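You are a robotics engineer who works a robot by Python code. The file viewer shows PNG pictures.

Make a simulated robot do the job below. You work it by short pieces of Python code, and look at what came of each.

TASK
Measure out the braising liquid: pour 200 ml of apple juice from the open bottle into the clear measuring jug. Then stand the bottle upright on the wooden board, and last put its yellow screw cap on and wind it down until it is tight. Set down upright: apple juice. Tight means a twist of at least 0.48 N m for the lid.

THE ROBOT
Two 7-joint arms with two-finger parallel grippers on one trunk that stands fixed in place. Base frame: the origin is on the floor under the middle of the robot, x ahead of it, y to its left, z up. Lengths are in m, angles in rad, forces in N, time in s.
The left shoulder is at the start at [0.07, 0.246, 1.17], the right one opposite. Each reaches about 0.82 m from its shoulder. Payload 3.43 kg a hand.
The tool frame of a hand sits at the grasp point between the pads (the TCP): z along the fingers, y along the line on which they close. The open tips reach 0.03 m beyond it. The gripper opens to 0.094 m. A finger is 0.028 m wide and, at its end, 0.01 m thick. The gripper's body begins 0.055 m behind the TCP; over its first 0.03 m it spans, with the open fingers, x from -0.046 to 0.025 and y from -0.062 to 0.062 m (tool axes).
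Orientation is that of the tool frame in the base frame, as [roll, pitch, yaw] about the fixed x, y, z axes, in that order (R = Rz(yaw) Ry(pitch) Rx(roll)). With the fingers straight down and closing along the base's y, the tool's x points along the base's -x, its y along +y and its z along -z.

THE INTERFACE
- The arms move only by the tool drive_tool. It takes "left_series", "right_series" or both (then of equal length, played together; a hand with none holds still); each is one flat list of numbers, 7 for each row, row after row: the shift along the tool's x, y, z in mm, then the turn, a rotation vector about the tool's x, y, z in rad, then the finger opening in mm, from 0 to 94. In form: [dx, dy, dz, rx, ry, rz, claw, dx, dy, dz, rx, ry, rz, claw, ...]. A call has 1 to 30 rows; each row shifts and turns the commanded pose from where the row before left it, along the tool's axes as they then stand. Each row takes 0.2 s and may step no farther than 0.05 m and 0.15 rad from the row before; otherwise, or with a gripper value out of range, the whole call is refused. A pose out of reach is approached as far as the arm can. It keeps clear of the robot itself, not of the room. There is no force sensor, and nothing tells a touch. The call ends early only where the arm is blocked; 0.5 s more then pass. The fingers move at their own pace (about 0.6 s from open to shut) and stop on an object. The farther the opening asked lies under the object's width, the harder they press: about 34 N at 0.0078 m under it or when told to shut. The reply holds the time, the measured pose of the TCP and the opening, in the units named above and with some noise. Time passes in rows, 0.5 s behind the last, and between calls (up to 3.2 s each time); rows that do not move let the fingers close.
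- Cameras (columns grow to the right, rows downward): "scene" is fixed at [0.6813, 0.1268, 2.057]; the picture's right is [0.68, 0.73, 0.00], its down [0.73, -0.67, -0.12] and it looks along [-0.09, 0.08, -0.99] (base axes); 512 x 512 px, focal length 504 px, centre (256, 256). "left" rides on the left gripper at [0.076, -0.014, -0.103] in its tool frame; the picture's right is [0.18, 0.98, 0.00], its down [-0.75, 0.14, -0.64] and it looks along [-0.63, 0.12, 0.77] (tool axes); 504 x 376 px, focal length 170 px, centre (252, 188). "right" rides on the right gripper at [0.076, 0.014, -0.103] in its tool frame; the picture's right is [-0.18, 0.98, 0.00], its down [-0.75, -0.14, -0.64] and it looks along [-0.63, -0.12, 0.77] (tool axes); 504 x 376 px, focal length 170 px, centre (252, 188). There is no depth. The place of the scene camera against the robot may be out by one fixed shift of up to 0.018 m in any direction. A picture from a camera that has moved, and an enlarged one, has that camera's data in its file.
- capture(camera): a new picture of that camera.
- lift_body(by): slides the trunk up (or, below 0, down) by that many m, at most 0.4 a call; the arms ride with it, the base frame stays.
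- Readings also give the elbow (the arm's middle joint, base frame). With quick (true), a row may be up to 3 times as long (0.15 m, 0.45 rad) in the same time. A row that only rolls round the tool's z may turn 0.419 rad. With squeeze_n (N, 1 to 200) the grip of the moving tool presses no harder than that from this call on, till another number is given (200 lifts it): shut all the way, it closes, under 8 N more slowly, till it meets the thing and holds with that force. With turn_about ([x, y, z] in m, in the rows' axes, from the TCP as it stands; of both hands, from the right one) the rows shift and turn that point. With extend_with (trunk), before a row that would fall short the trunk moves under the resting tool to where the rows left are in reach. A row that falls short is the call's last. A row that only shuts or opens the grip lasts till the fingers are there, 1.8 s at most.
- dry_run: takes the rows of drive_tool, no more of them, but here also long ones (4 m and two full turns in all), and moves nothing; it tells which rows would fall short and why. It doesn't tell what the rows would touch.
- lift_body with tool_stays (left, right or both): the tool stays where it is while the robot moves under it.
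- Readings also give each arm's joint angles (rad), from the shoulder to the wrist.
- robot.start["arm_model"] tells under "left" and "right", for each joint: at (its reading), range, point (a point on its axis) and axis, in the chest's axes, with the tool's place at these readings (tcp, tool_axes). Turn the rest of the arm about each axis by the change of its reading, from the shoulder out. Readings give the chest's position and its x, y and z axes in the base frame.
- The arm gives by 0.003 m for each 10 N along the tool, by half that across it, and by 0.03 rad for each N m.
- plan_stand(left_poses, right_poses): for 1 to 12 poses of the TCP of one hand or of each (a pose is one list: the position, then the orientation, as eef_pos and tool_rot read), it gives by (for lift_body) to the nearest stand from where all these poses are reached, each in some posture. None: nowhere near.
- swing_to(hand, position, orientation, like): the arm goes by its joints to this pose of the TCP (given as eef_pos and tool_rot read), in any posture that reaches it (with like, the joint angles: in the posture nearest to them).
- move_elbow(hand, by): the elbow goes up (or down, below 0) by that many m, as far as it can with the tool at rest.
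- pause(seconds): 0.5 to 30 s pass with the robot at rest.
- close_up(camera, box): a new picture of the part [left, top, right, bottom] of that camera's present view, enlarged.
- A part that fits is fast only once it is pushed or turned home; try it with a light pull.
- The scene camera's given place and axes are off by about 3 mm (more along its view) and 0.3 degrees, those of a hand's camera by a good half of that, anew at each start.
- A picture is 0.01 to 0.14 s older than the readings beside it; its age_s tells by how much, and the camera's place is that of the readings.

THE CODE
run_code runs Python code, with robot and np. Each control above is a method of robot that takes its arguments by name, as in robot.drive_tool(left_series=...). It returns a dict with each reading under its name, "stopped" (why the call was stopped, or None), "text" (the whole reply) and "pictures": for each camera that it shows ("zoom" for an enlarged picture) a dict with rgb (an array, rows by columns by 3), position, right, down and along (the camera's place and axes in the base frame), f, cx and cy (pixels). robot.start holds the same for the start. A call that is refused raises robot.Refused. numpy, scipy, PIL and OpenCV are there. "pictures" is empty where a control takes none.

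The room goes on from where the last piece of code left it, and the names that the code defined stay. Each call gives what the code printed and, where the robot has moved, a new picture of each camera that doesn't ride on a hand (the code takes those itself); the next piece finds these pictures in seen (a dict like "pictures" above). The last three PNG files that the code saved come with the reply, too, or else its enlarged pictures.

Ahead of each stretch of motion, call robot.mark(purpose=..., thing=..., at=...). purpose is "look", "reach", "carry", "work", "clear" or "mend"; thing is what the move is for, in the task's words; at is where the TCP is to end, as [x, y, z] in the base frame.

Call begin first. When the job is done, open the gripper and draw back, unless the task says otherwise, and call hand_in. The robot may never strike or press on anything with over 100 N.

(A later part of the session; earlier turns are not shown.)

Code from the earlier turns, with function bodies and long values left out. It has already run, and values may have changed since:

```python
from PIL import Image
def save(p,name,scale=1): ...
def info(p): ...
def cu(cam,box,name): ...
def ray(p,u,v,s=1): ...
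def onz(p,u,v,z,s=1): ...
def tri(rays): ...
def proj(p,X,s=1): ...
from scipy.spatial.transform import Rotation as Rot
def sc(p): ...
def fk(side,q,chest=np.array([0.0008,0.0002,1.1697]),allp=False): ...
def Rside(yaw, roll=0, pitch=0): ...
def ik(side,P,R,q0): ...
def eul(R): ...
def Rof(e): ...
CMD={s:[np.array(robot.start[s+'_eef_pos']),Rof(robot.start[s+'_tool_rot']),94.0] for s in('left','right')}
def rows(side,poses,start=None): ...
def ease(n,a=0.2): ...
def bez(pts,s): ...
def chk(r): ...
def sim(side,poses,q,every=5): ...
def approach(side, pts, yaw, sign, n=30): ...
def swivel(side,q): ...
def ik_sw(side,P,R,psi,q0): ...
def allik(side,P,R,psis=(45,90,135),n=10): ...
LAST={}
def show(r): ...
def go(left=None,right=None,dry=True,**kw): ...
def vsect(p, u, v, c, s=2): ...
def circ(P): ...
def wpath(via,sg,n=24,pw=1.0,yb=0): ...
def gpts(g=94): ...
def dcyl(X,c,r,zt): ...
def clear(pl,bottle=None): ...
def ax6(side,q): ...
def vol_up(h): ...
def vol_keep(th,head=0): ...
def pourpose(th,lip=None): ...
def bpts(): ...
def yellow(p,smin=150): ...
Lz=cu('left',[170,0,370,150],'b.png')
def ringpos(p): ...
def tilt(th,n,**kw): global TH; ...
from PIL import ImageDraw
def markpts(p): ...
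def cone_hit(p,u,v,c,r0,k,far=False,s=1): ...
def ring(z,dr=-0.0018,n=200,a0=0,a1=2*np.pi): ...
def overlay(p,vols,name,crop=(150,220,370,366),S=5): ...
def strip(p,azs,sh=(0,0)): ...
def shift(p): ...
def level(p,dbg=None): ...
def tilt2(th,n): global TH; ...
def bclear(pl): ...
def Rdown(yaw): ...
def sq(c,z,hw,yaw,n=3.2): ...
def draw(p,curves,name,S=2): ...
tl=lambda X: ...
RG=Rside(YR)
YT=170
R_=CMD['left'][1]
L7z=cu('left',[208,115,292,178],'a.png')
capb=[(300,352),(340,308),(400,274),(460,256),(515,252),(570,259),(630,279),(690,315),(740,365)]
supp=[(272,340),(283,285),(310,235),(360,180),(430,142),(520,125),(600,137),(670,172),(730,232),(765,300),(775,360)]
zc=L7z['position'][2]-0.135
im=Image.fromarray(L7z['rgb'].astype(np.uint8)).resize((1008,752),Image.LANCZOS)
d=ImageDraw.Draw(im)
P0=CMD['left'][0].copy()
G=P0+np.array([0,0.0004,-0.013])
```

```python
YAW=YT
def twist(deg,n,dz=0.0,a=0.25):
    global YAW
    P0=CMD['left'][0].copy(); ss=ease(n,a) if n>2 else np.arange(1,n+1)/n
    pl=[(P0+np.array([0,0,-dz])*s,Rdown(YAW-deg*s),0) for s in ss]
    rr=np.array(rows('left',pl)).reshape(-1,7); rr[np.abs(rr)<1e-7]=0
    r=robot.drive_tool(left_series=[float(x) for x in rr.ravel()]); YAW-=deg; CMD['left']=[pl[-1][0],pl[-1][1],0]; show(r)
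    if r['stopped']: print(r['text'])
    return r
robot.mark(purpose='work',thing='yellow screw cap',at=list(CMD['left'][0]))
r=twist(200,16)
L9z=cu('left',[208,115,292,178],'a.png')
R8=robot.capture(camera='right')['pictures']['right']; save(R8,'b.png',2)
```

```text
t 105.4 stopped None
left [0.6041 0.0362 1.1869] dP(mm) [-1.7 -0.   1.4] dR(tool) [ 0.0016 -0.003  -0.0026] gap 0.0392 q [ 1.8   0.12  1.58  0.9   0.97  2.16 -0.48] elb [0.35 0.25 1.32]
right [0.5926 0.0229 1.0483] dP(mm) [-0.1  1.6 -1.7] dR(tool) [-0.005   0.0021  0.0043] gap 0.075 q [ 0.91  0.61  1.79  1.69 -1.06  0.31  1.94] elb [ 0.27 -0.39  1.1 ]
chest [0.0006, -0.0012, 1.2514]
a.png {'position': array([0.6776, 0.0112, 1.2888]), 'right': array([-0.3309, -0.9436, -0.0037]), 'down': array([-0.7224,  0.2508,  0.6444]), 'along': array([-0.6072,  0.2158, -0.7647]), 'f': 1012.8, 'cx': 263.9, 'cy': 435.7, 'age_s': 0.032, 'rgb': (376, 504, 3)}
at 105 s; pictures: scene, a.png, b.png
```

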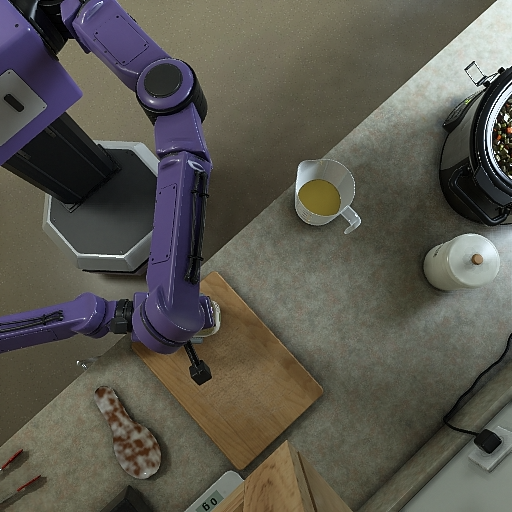

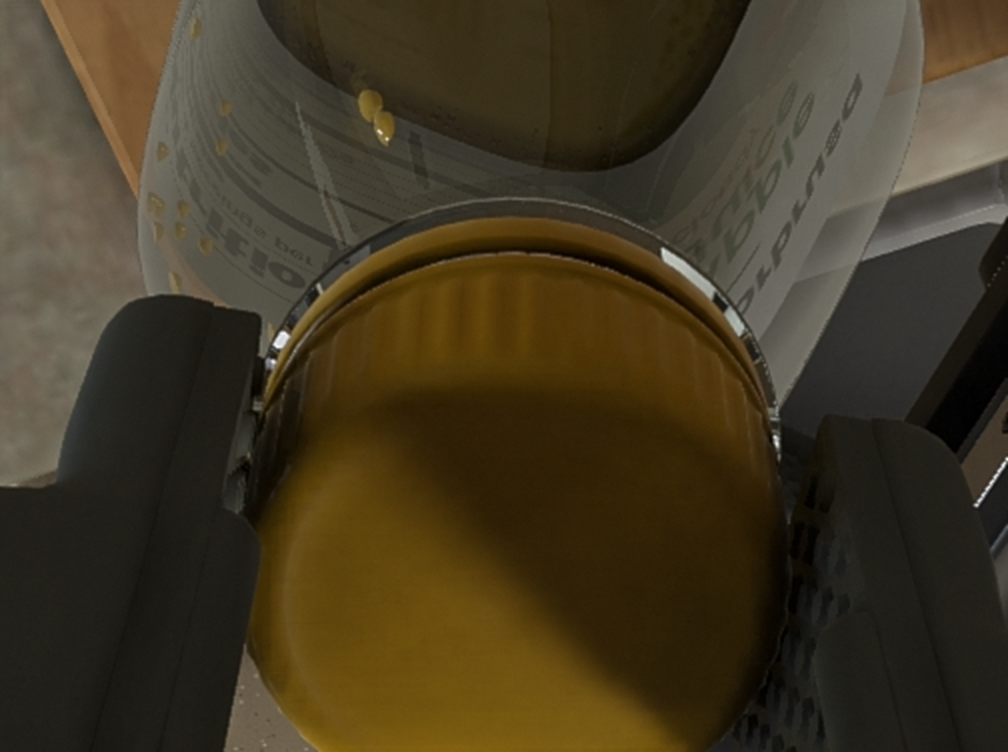

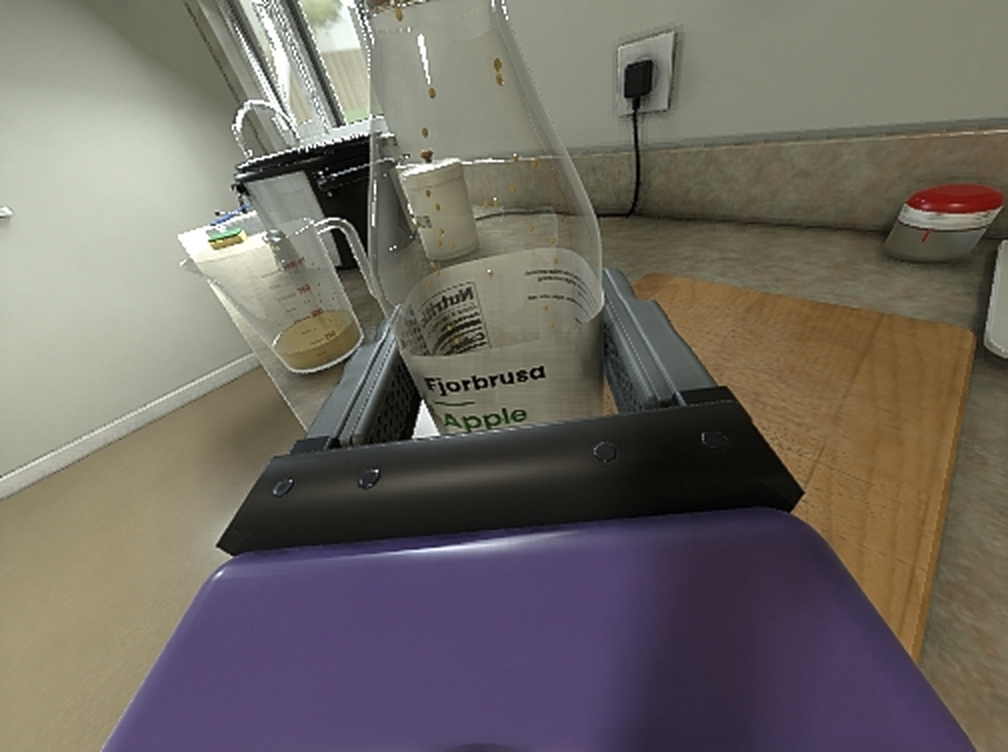

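```python
def lag(r): return -Rot.from_matrix(CMD['left'][1].T@Rof(r['left_tool_rot'])).as_rotvec()[2]
robot.mark(purpose='work',thing='yellow screw cap',at=list(CMD['left'][0]-[0,0,0.002]))
for deg,n,dz in[(65,10,0.0012),(35,5,0.0004),(35,5,0.0004)]:
    r=twist(deg,n,dz,0.15 if n>5 else 0.1); print('lag',round(lag(r),4),[l for l in r['text'].split('\n') if 'allow' in l])
    if lag(r)>0.010 or r['stopped']: break
L10z=cu('left',[208,115,292,178],'a.png')
R9=robot.capture(camera='right')['pictures']['right']; save(R9,'b.png',2)
```

```text
t 107.7 stopped None
left [0.6045 0.0376 1.1857] dP(mm) [-1.3  1.4  1.4] dR(tool) [ 0.0036 -0.0011 -0.0291] gap 0.0392 q [ 1.85  0.12  1.47  0.9   1.12  2.09 -1.55] elb [0.35 0.25 1.33]
right [0.5922 0.0213 1.0481] dP(mm) [-0.5 -0.  -1.9] dR(tool) [-0.029   0.0024  0.0029] gap 0.075 q [ 0.92  0.61  1.77  1.7  -1.04  0.35  1.91] elb [ 0.27 -0.39  1.1 ]
chest [-0.0004, 0.0008, 1.2513]
lag 0.0291 ["left joints allow a turn about the tool's z of: [1.396, -5.236]"]
a.png {'position': array([ 0.6137, -0.0412,  1.2882]), 'right': array([-0.992 , -0.1262, -0.0027]), 'down': array([-0.0984,  0.7596,  0.6429]), 'along': array([-0.079 ,  0.638 , -0.7659]), 'f': 1012.8, 'cx': 263.9, 'cy': 435.7, 'age_s': 0.025, 'rgb': (376, 504, 3)}
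at 108 s; pictures: scene, a.png, b.png
```

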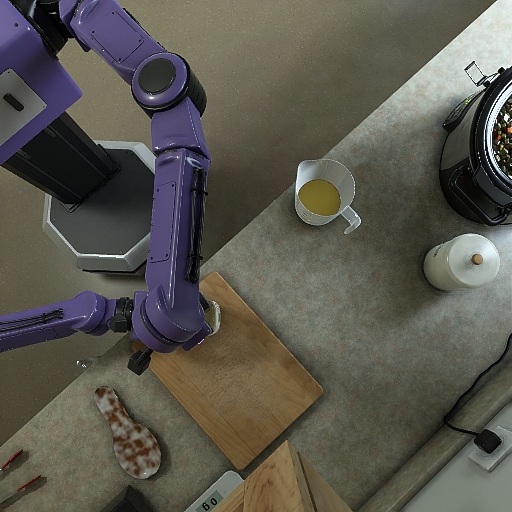

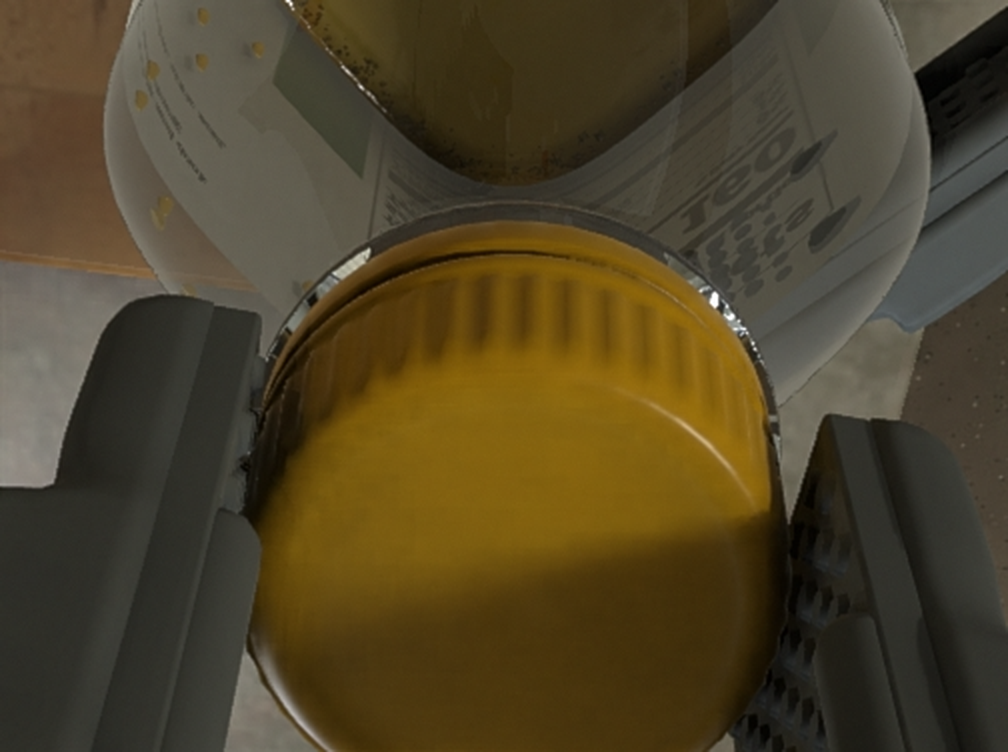

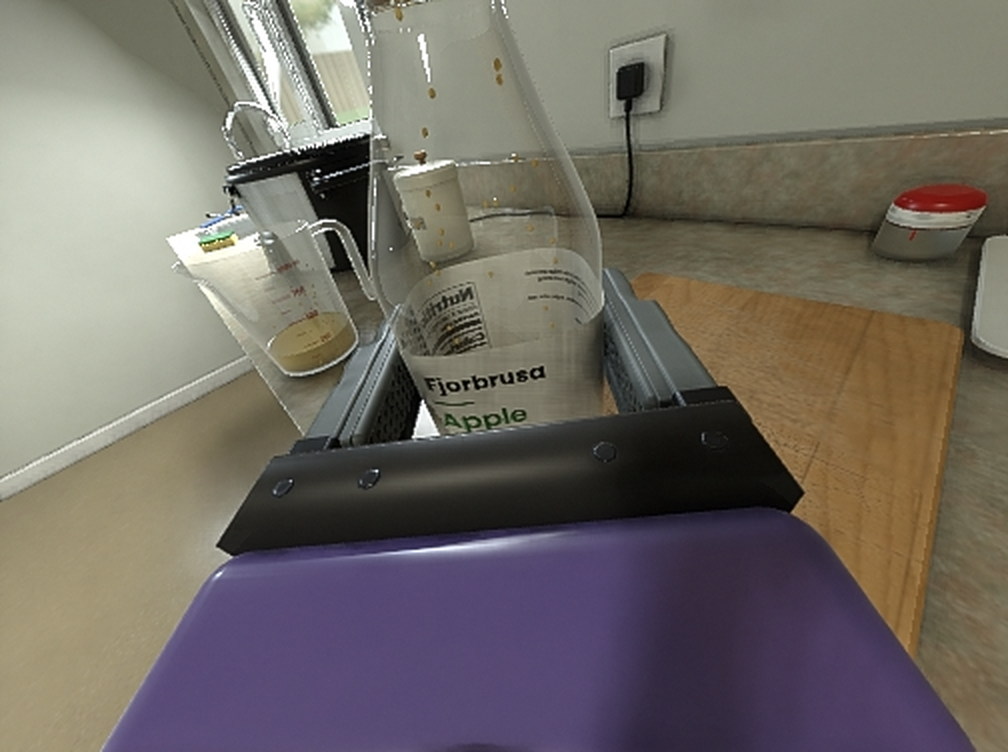

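```python
P0=CMD['left'][0].copy(); R_=CMD['left'][1]; Pe=np.array([0.53,0.17,1.28])
pl=[(P0,R_,66)]+[(bez([P0,P0+[0,0,0.08],Pe+[0.04,-0.07,0],Pe],s),Rdown(YAW+50*max(0,(s-0.2)/0.8)),66+28*s) for s in ease(12,0.3)]
print(chk(rows('left',pl)),[((p[0]-P0)*1000).round().tolist() for p in pl[:6]])
robot.mark(purpose='clear',thing='yellow screw cap',at=list(Pe))
r=go(left=pl)
Sh=cu('scene',[155,270,245,360],'a.png')
La=robot.capture(camera='left')['pictures']['left']; save(La,'b.png',2)
```

```text
(13, np.float64(25.5), np.float64(0.13)) [[0.0, 0.0, 0.0], [-0.0, 0.0, 4.0], [-0.0, 1.0, 15.0], [-2.0, 4.0, 32.0], [-7.0, 12.0, 50.0], [-14.0, 25.0, 66.0]]
t 111.0 stopped None
left [0.5307 0.1706 1.2804] dP(mm) [0.7 0.6 0.4] dR(tool) [-0.0006 -0.002  -0.0004] gap 0.0935 q [ 2.04  0.61  1.53  1.4   1.04  2.37 -0.83] elb [0.3  0.39 1.36]
right [0.5927 0.0214 1.0481] dP(mm) [-0.   0.1 -1.9] dR(tool) [-0.007   0.0025  0.0052] gap 0.075 q [ 0.91  0.61  1.79  1.69 -1.06  0.31  1.94] elb [ 0.27 -0.39  1.1 ]
chest [-0.0004, 0.0003, 1.2502]
a.png {'position': array([0.6813, 0.1268, 2.057 ]), 'right': array([0.6786, 0.7345, 0.    ]), 'down': array([ 0.7292, -0.6737, -0.1204]), 'along': array([-0.0884,  0.0817, -0.9927]), 'f': 2867.1, 'cx': 574.6, 'cy': -79.6, 'age_s': 0.045, 'rgb': (512, 512, 3)}
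at 111 s; pictures: scene, a.png, b.png
```

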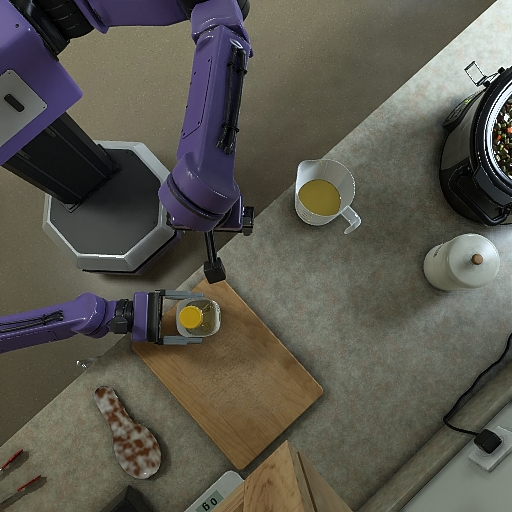

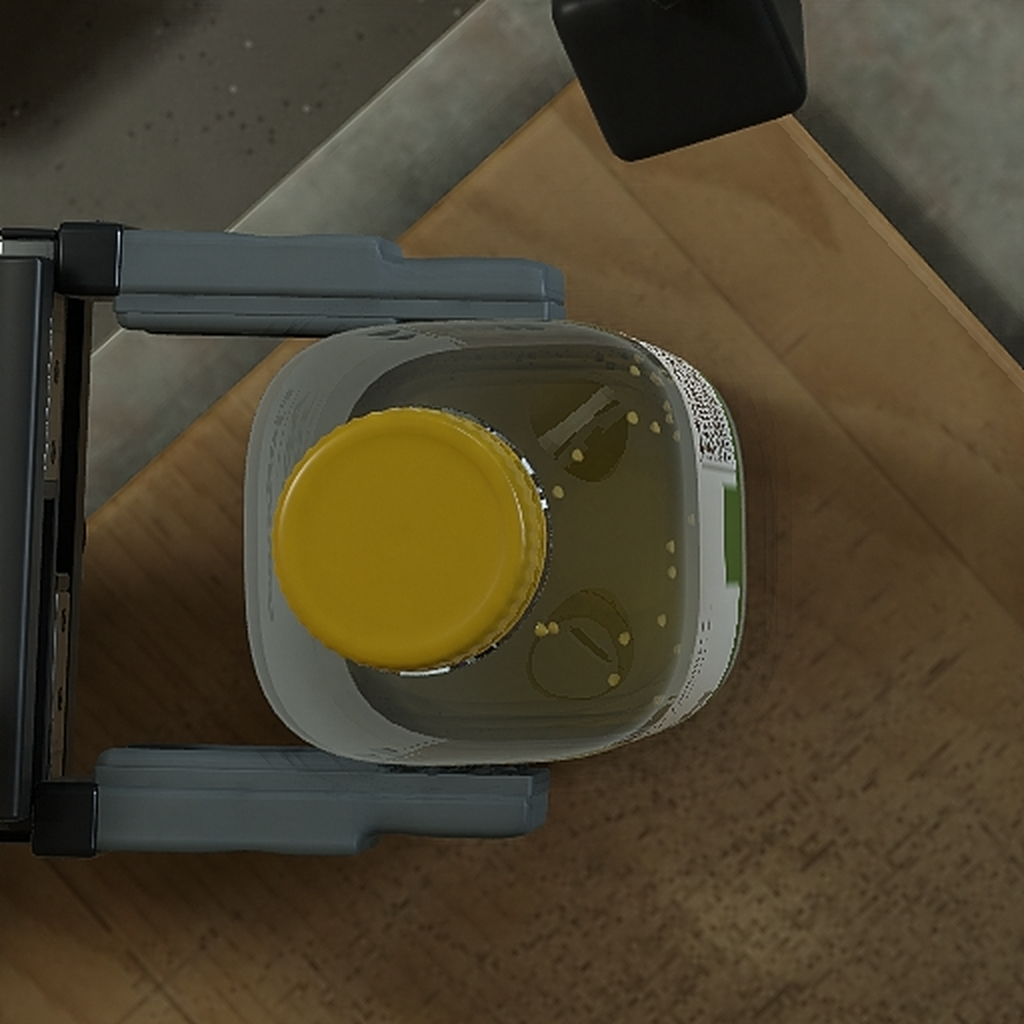

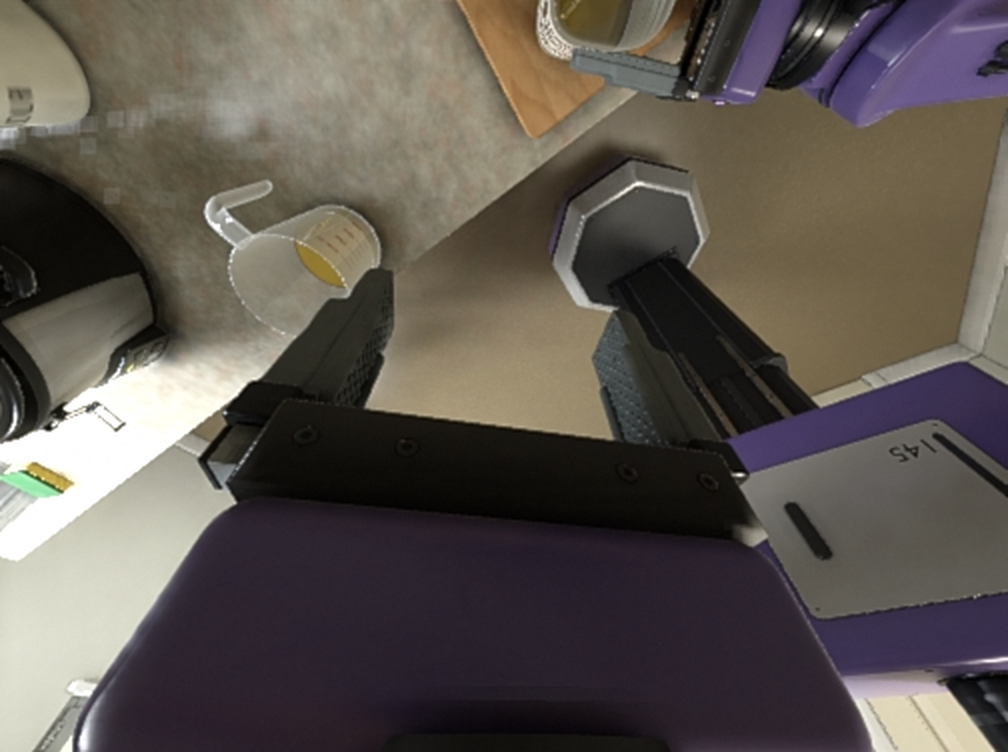

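```python
P0=CMD['right'][0].copy(); zt=RG[:,2]; Pe=P0-0.14*zt+[0,0,0.04]
pr=[(P0,RG,76),(P0,RG,94)]+[(bez([P0,P0-0.09*zt,Pe],s),RG,94) for s in ease(10,0.35)]
robot.mark(purpose='clear',thing='apple juice bottle',at=list(Pe))
r=go(right=pr)
Rf=robot.capture(camera='right')['pictures']['right']; save(Rf,'a.png',2)
u,v=proj(Rf,[0.605,0.036,1.155]); Rc_=cu('right',[int(u-42),max(0,int(v-31)),int(u+42),max(0,int(v-31))+63],'b.png')
u,v=proj(Rf,[0.585,0.397,0.96]); Rj_=cu('right',[int(u-42),int(v-31),int(u+42),int(v+32)],'c.png')
```

```text
t 114.0 stopped None
left [0.5306 0.1704 1.2808] dP(mm) [0.6 0.4 0.8] dR(tool) [-0.0006 -0.002   0.0006] gap 0.0935 q [ 2.05  0.61  1.53  1.4   1.04  2.37 -0.84] elb [0.3  0.39 1.37]
right [ 0.4952 -0.0784  1.0888] dP(mm) [-1.2  1.8 -1.2] dR(tool) [-0.005   0.0005  0.0006] gap 0.0939 q [ 0.82  1.12  1.84  2.2  -1.09  0.36  2.  ] elb [ 0.19 -0.49  1.15]
chest [-0.0004, 0.0003, 1.2502]
b.png {'position': array([ 0.4359, -0.1649,  1.1656]), 'right': array([ 0.7102, -0.6788, -0.1867]), 'down': array([-0.5463, -0.364 , -0.7544]), 'along': array([ 0.4441,  0.6377, -0.6294]), 'f': 1012.8, 'cx': 323.6, 'cy': 949.0, 'age_s': 0.051, 'rgb': (376, 504, 3)}
c.png {'position': array([ 0.4359, -0.1649,  1.1656]), 'right': array([ 0.7102, -0.6788, -0.1867]), 'down': array([-0.5463, -0.364 , -0.7544]), 'along': array([ 0.4441,  0.6377, -0.6294]), 'f': 1012.8, 'cx': 687.7, 'cy': 429.7, 'age_s': 0.051, 'rgb': (376, 504, 3)}
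at 114 s; pictures: scene, a.png, b.png, c.png
```

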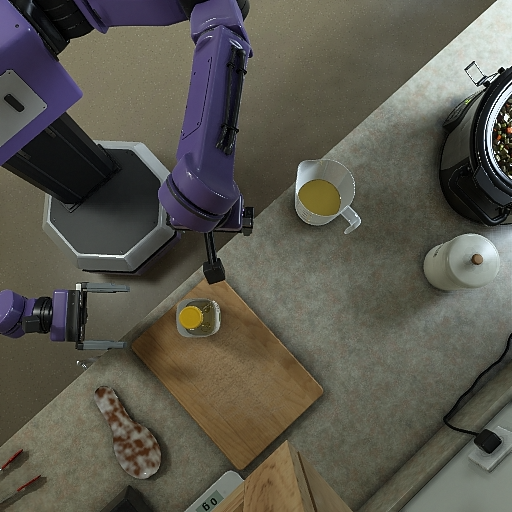

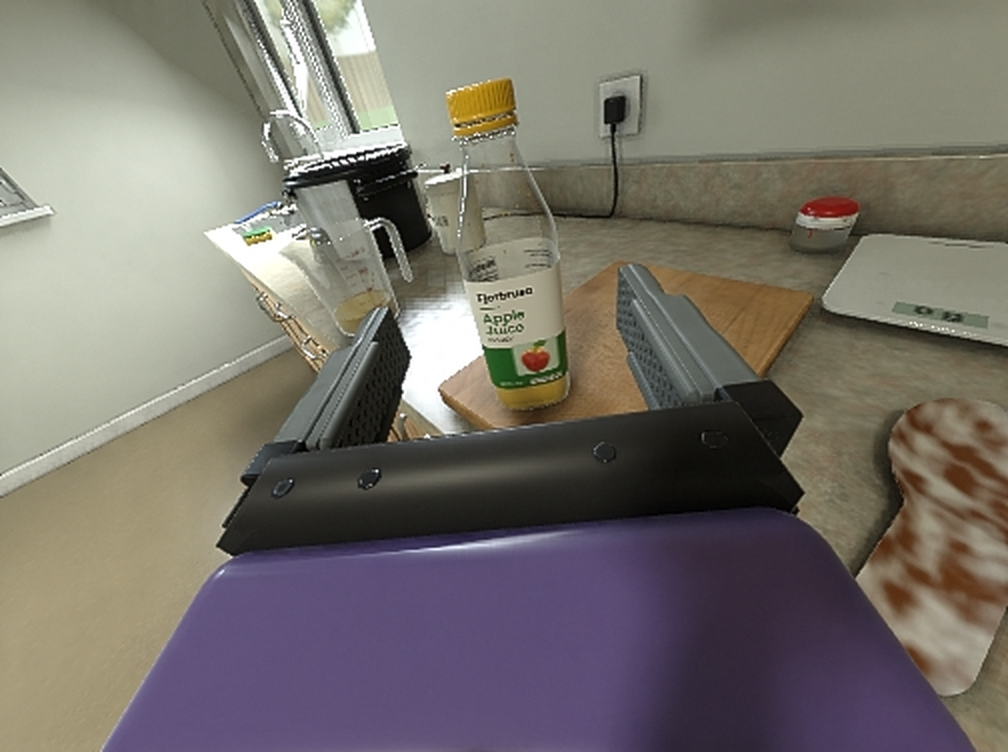

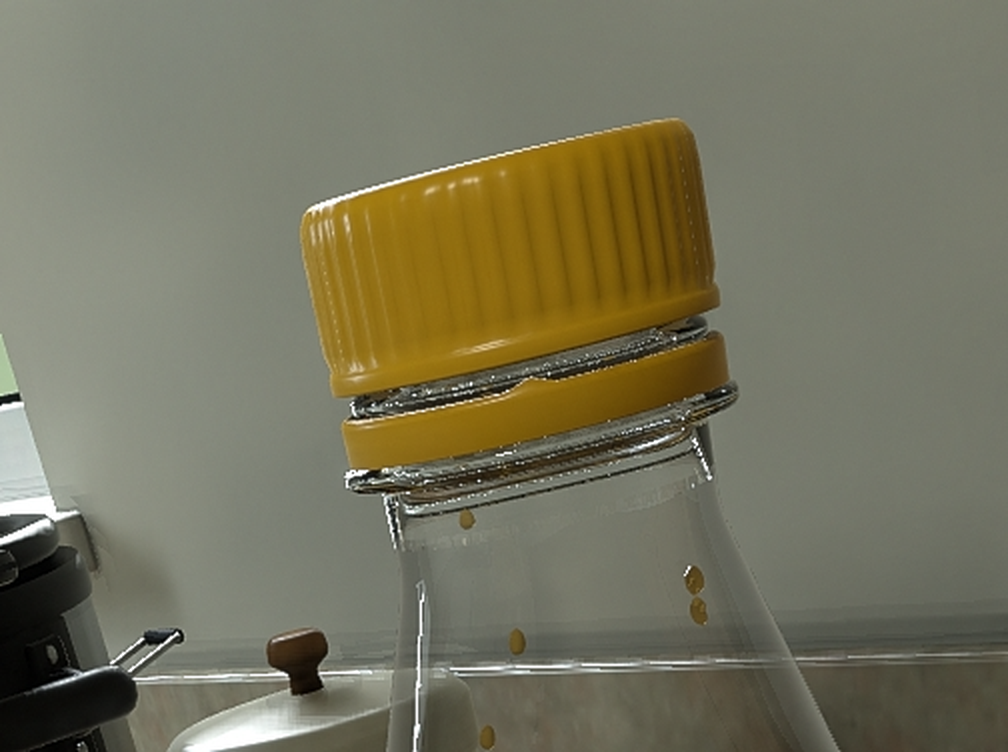

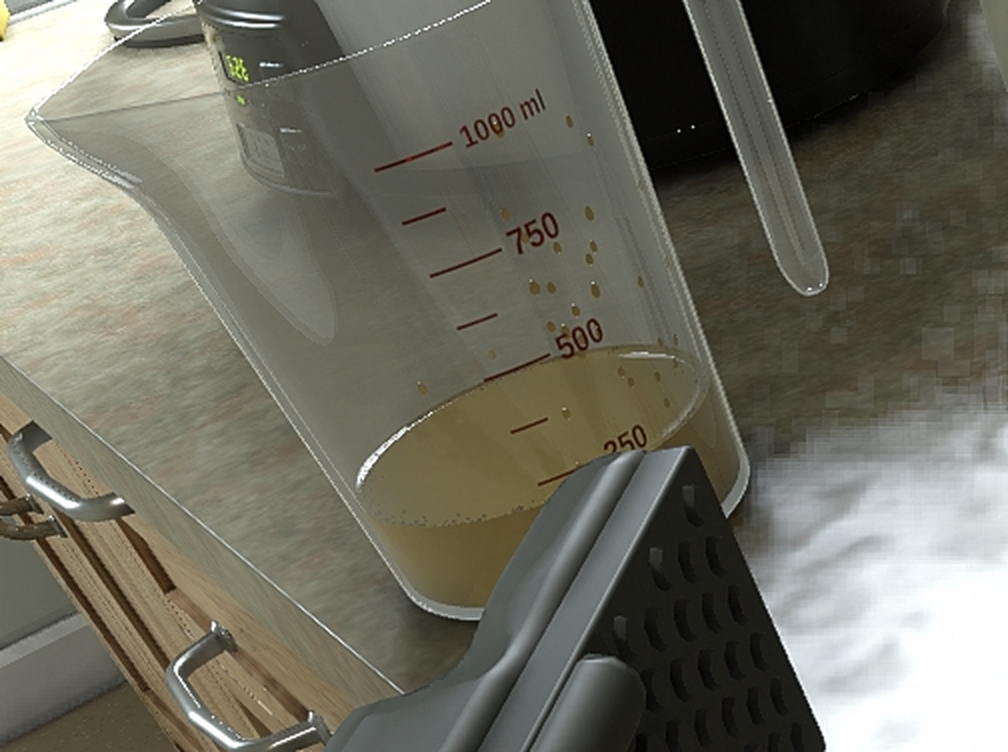

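```python
Tn=np.array([0.6045,0.0365])
for nm,l,r_ in[('cap top',(303,211),(686,117)),('cap bottom',(333,396),(720,305)),('band top',(343,421),(722,333)),('band bottom',(349,469),(728,379)),('support',(345,481),(738,391))]: print(nm,vsect(Rc_,*l,Tn),vsect(Rc_,*r_,Tn))
# the same heights on the open bottle (left camera close-up taken over the jug): lip and support ring along the bottle's axis
Lp=np.array([0.6234,0.2531,1.0826]); LR=Rof([1.573,-0.23,1.84])
for nm,uv in[('lip',(783,72)),('band top',(750,281)),('band bottom',(738,331)),('support',(740,346))]:
    o,d=ray(Lz,*uv,2); o=LR.T@(o-Lp); d=LR.T@d; t=((np.array([-0.0015,0.004])-o[1:])@d[1:])/(d[1:]@d[1:]); print(nm,round((o+t*d)[0]*1000,1))
Si=cu('scene',[160,130,400,370],'a.png'); Sj=cu('scene',[275,150,375,250],'b.png')
```

```text
cap top (np.float64(-0.0162), np.float64(1.1717)) (np.float64(0.0223), np.float64(1.1716))
cap bottom (np.float64(-0.0175), np.float64(1.157)) (np.float64(0.0231), np.float64(1.1568))
band top (np.float64(-0.0171), np.float64(1.1548)) (np.float64(0.023), np.float64(1.1545))
band bottom (np.float64(-0.0176), np.float64(1.1508)) (np.float64(0.023), np.float64(1.1507))
support (np.float64(-0.0183), np.float64(1.1498)) (np.float64(0.0238), np.float64(1.1495))
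lip 93.1
band top 79.3
band bottom 75.5
support 74.4
a.png {'position': array([0.6813, 0.1268, 2.057 ]), 'right': array([0.6786, 0.7345, 0.    ]), 'down': array([ 0.7292, -0.6737, -0.1204]), 'along': array([-0.0884,  0.0817, -0.9927]), 'f': 1075.2, 'cx': 204.8, 'cy': 268.8, 'age_s': 0.036, 'rgb': (512, 512, 3)}
b.png {'position': array([0.6813, 0.1268, 2.057 ]), 'right': array([0.6786, 0.7345, 0.    ]), 'down': array([ 0.7292, -0.6737, -0.1204]), 'along': array([-0.0884,  0.0817, -0.9927]), 'f': 2580.4, 'cx': -97.3, 'cy': 542.7, 'age_s': 0.036, 'rgb': (512, 512, 3)}
at 114 s; pictures: a.png, b.png
```

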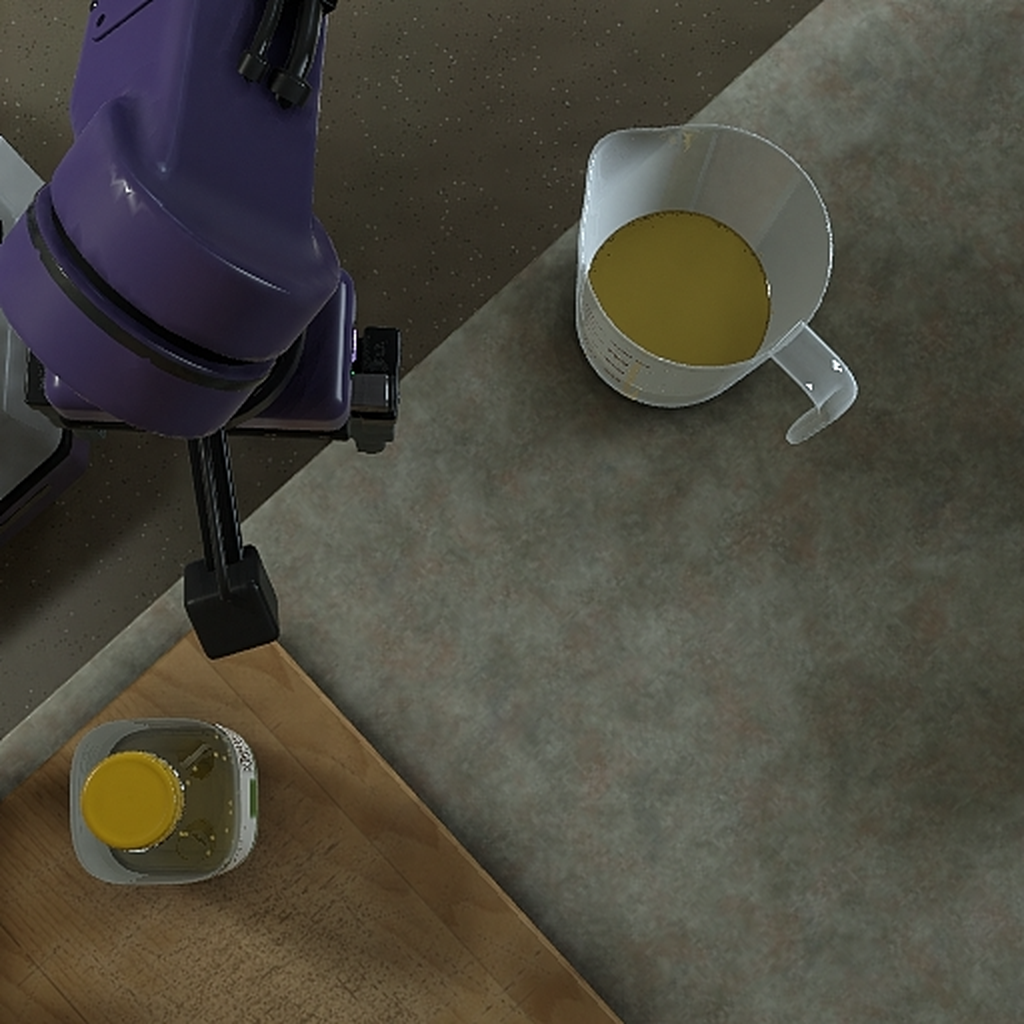

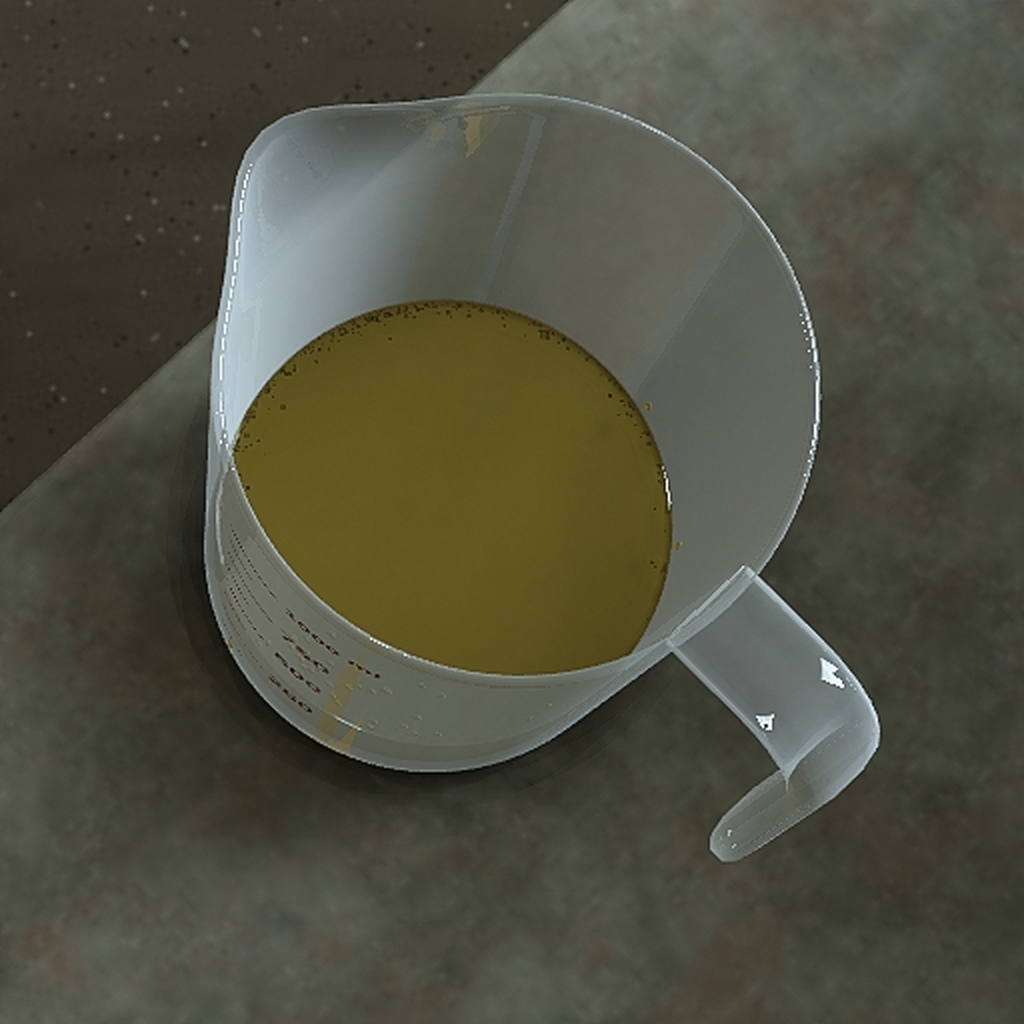

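Request:
hand_in()

```text
Handed in.
```

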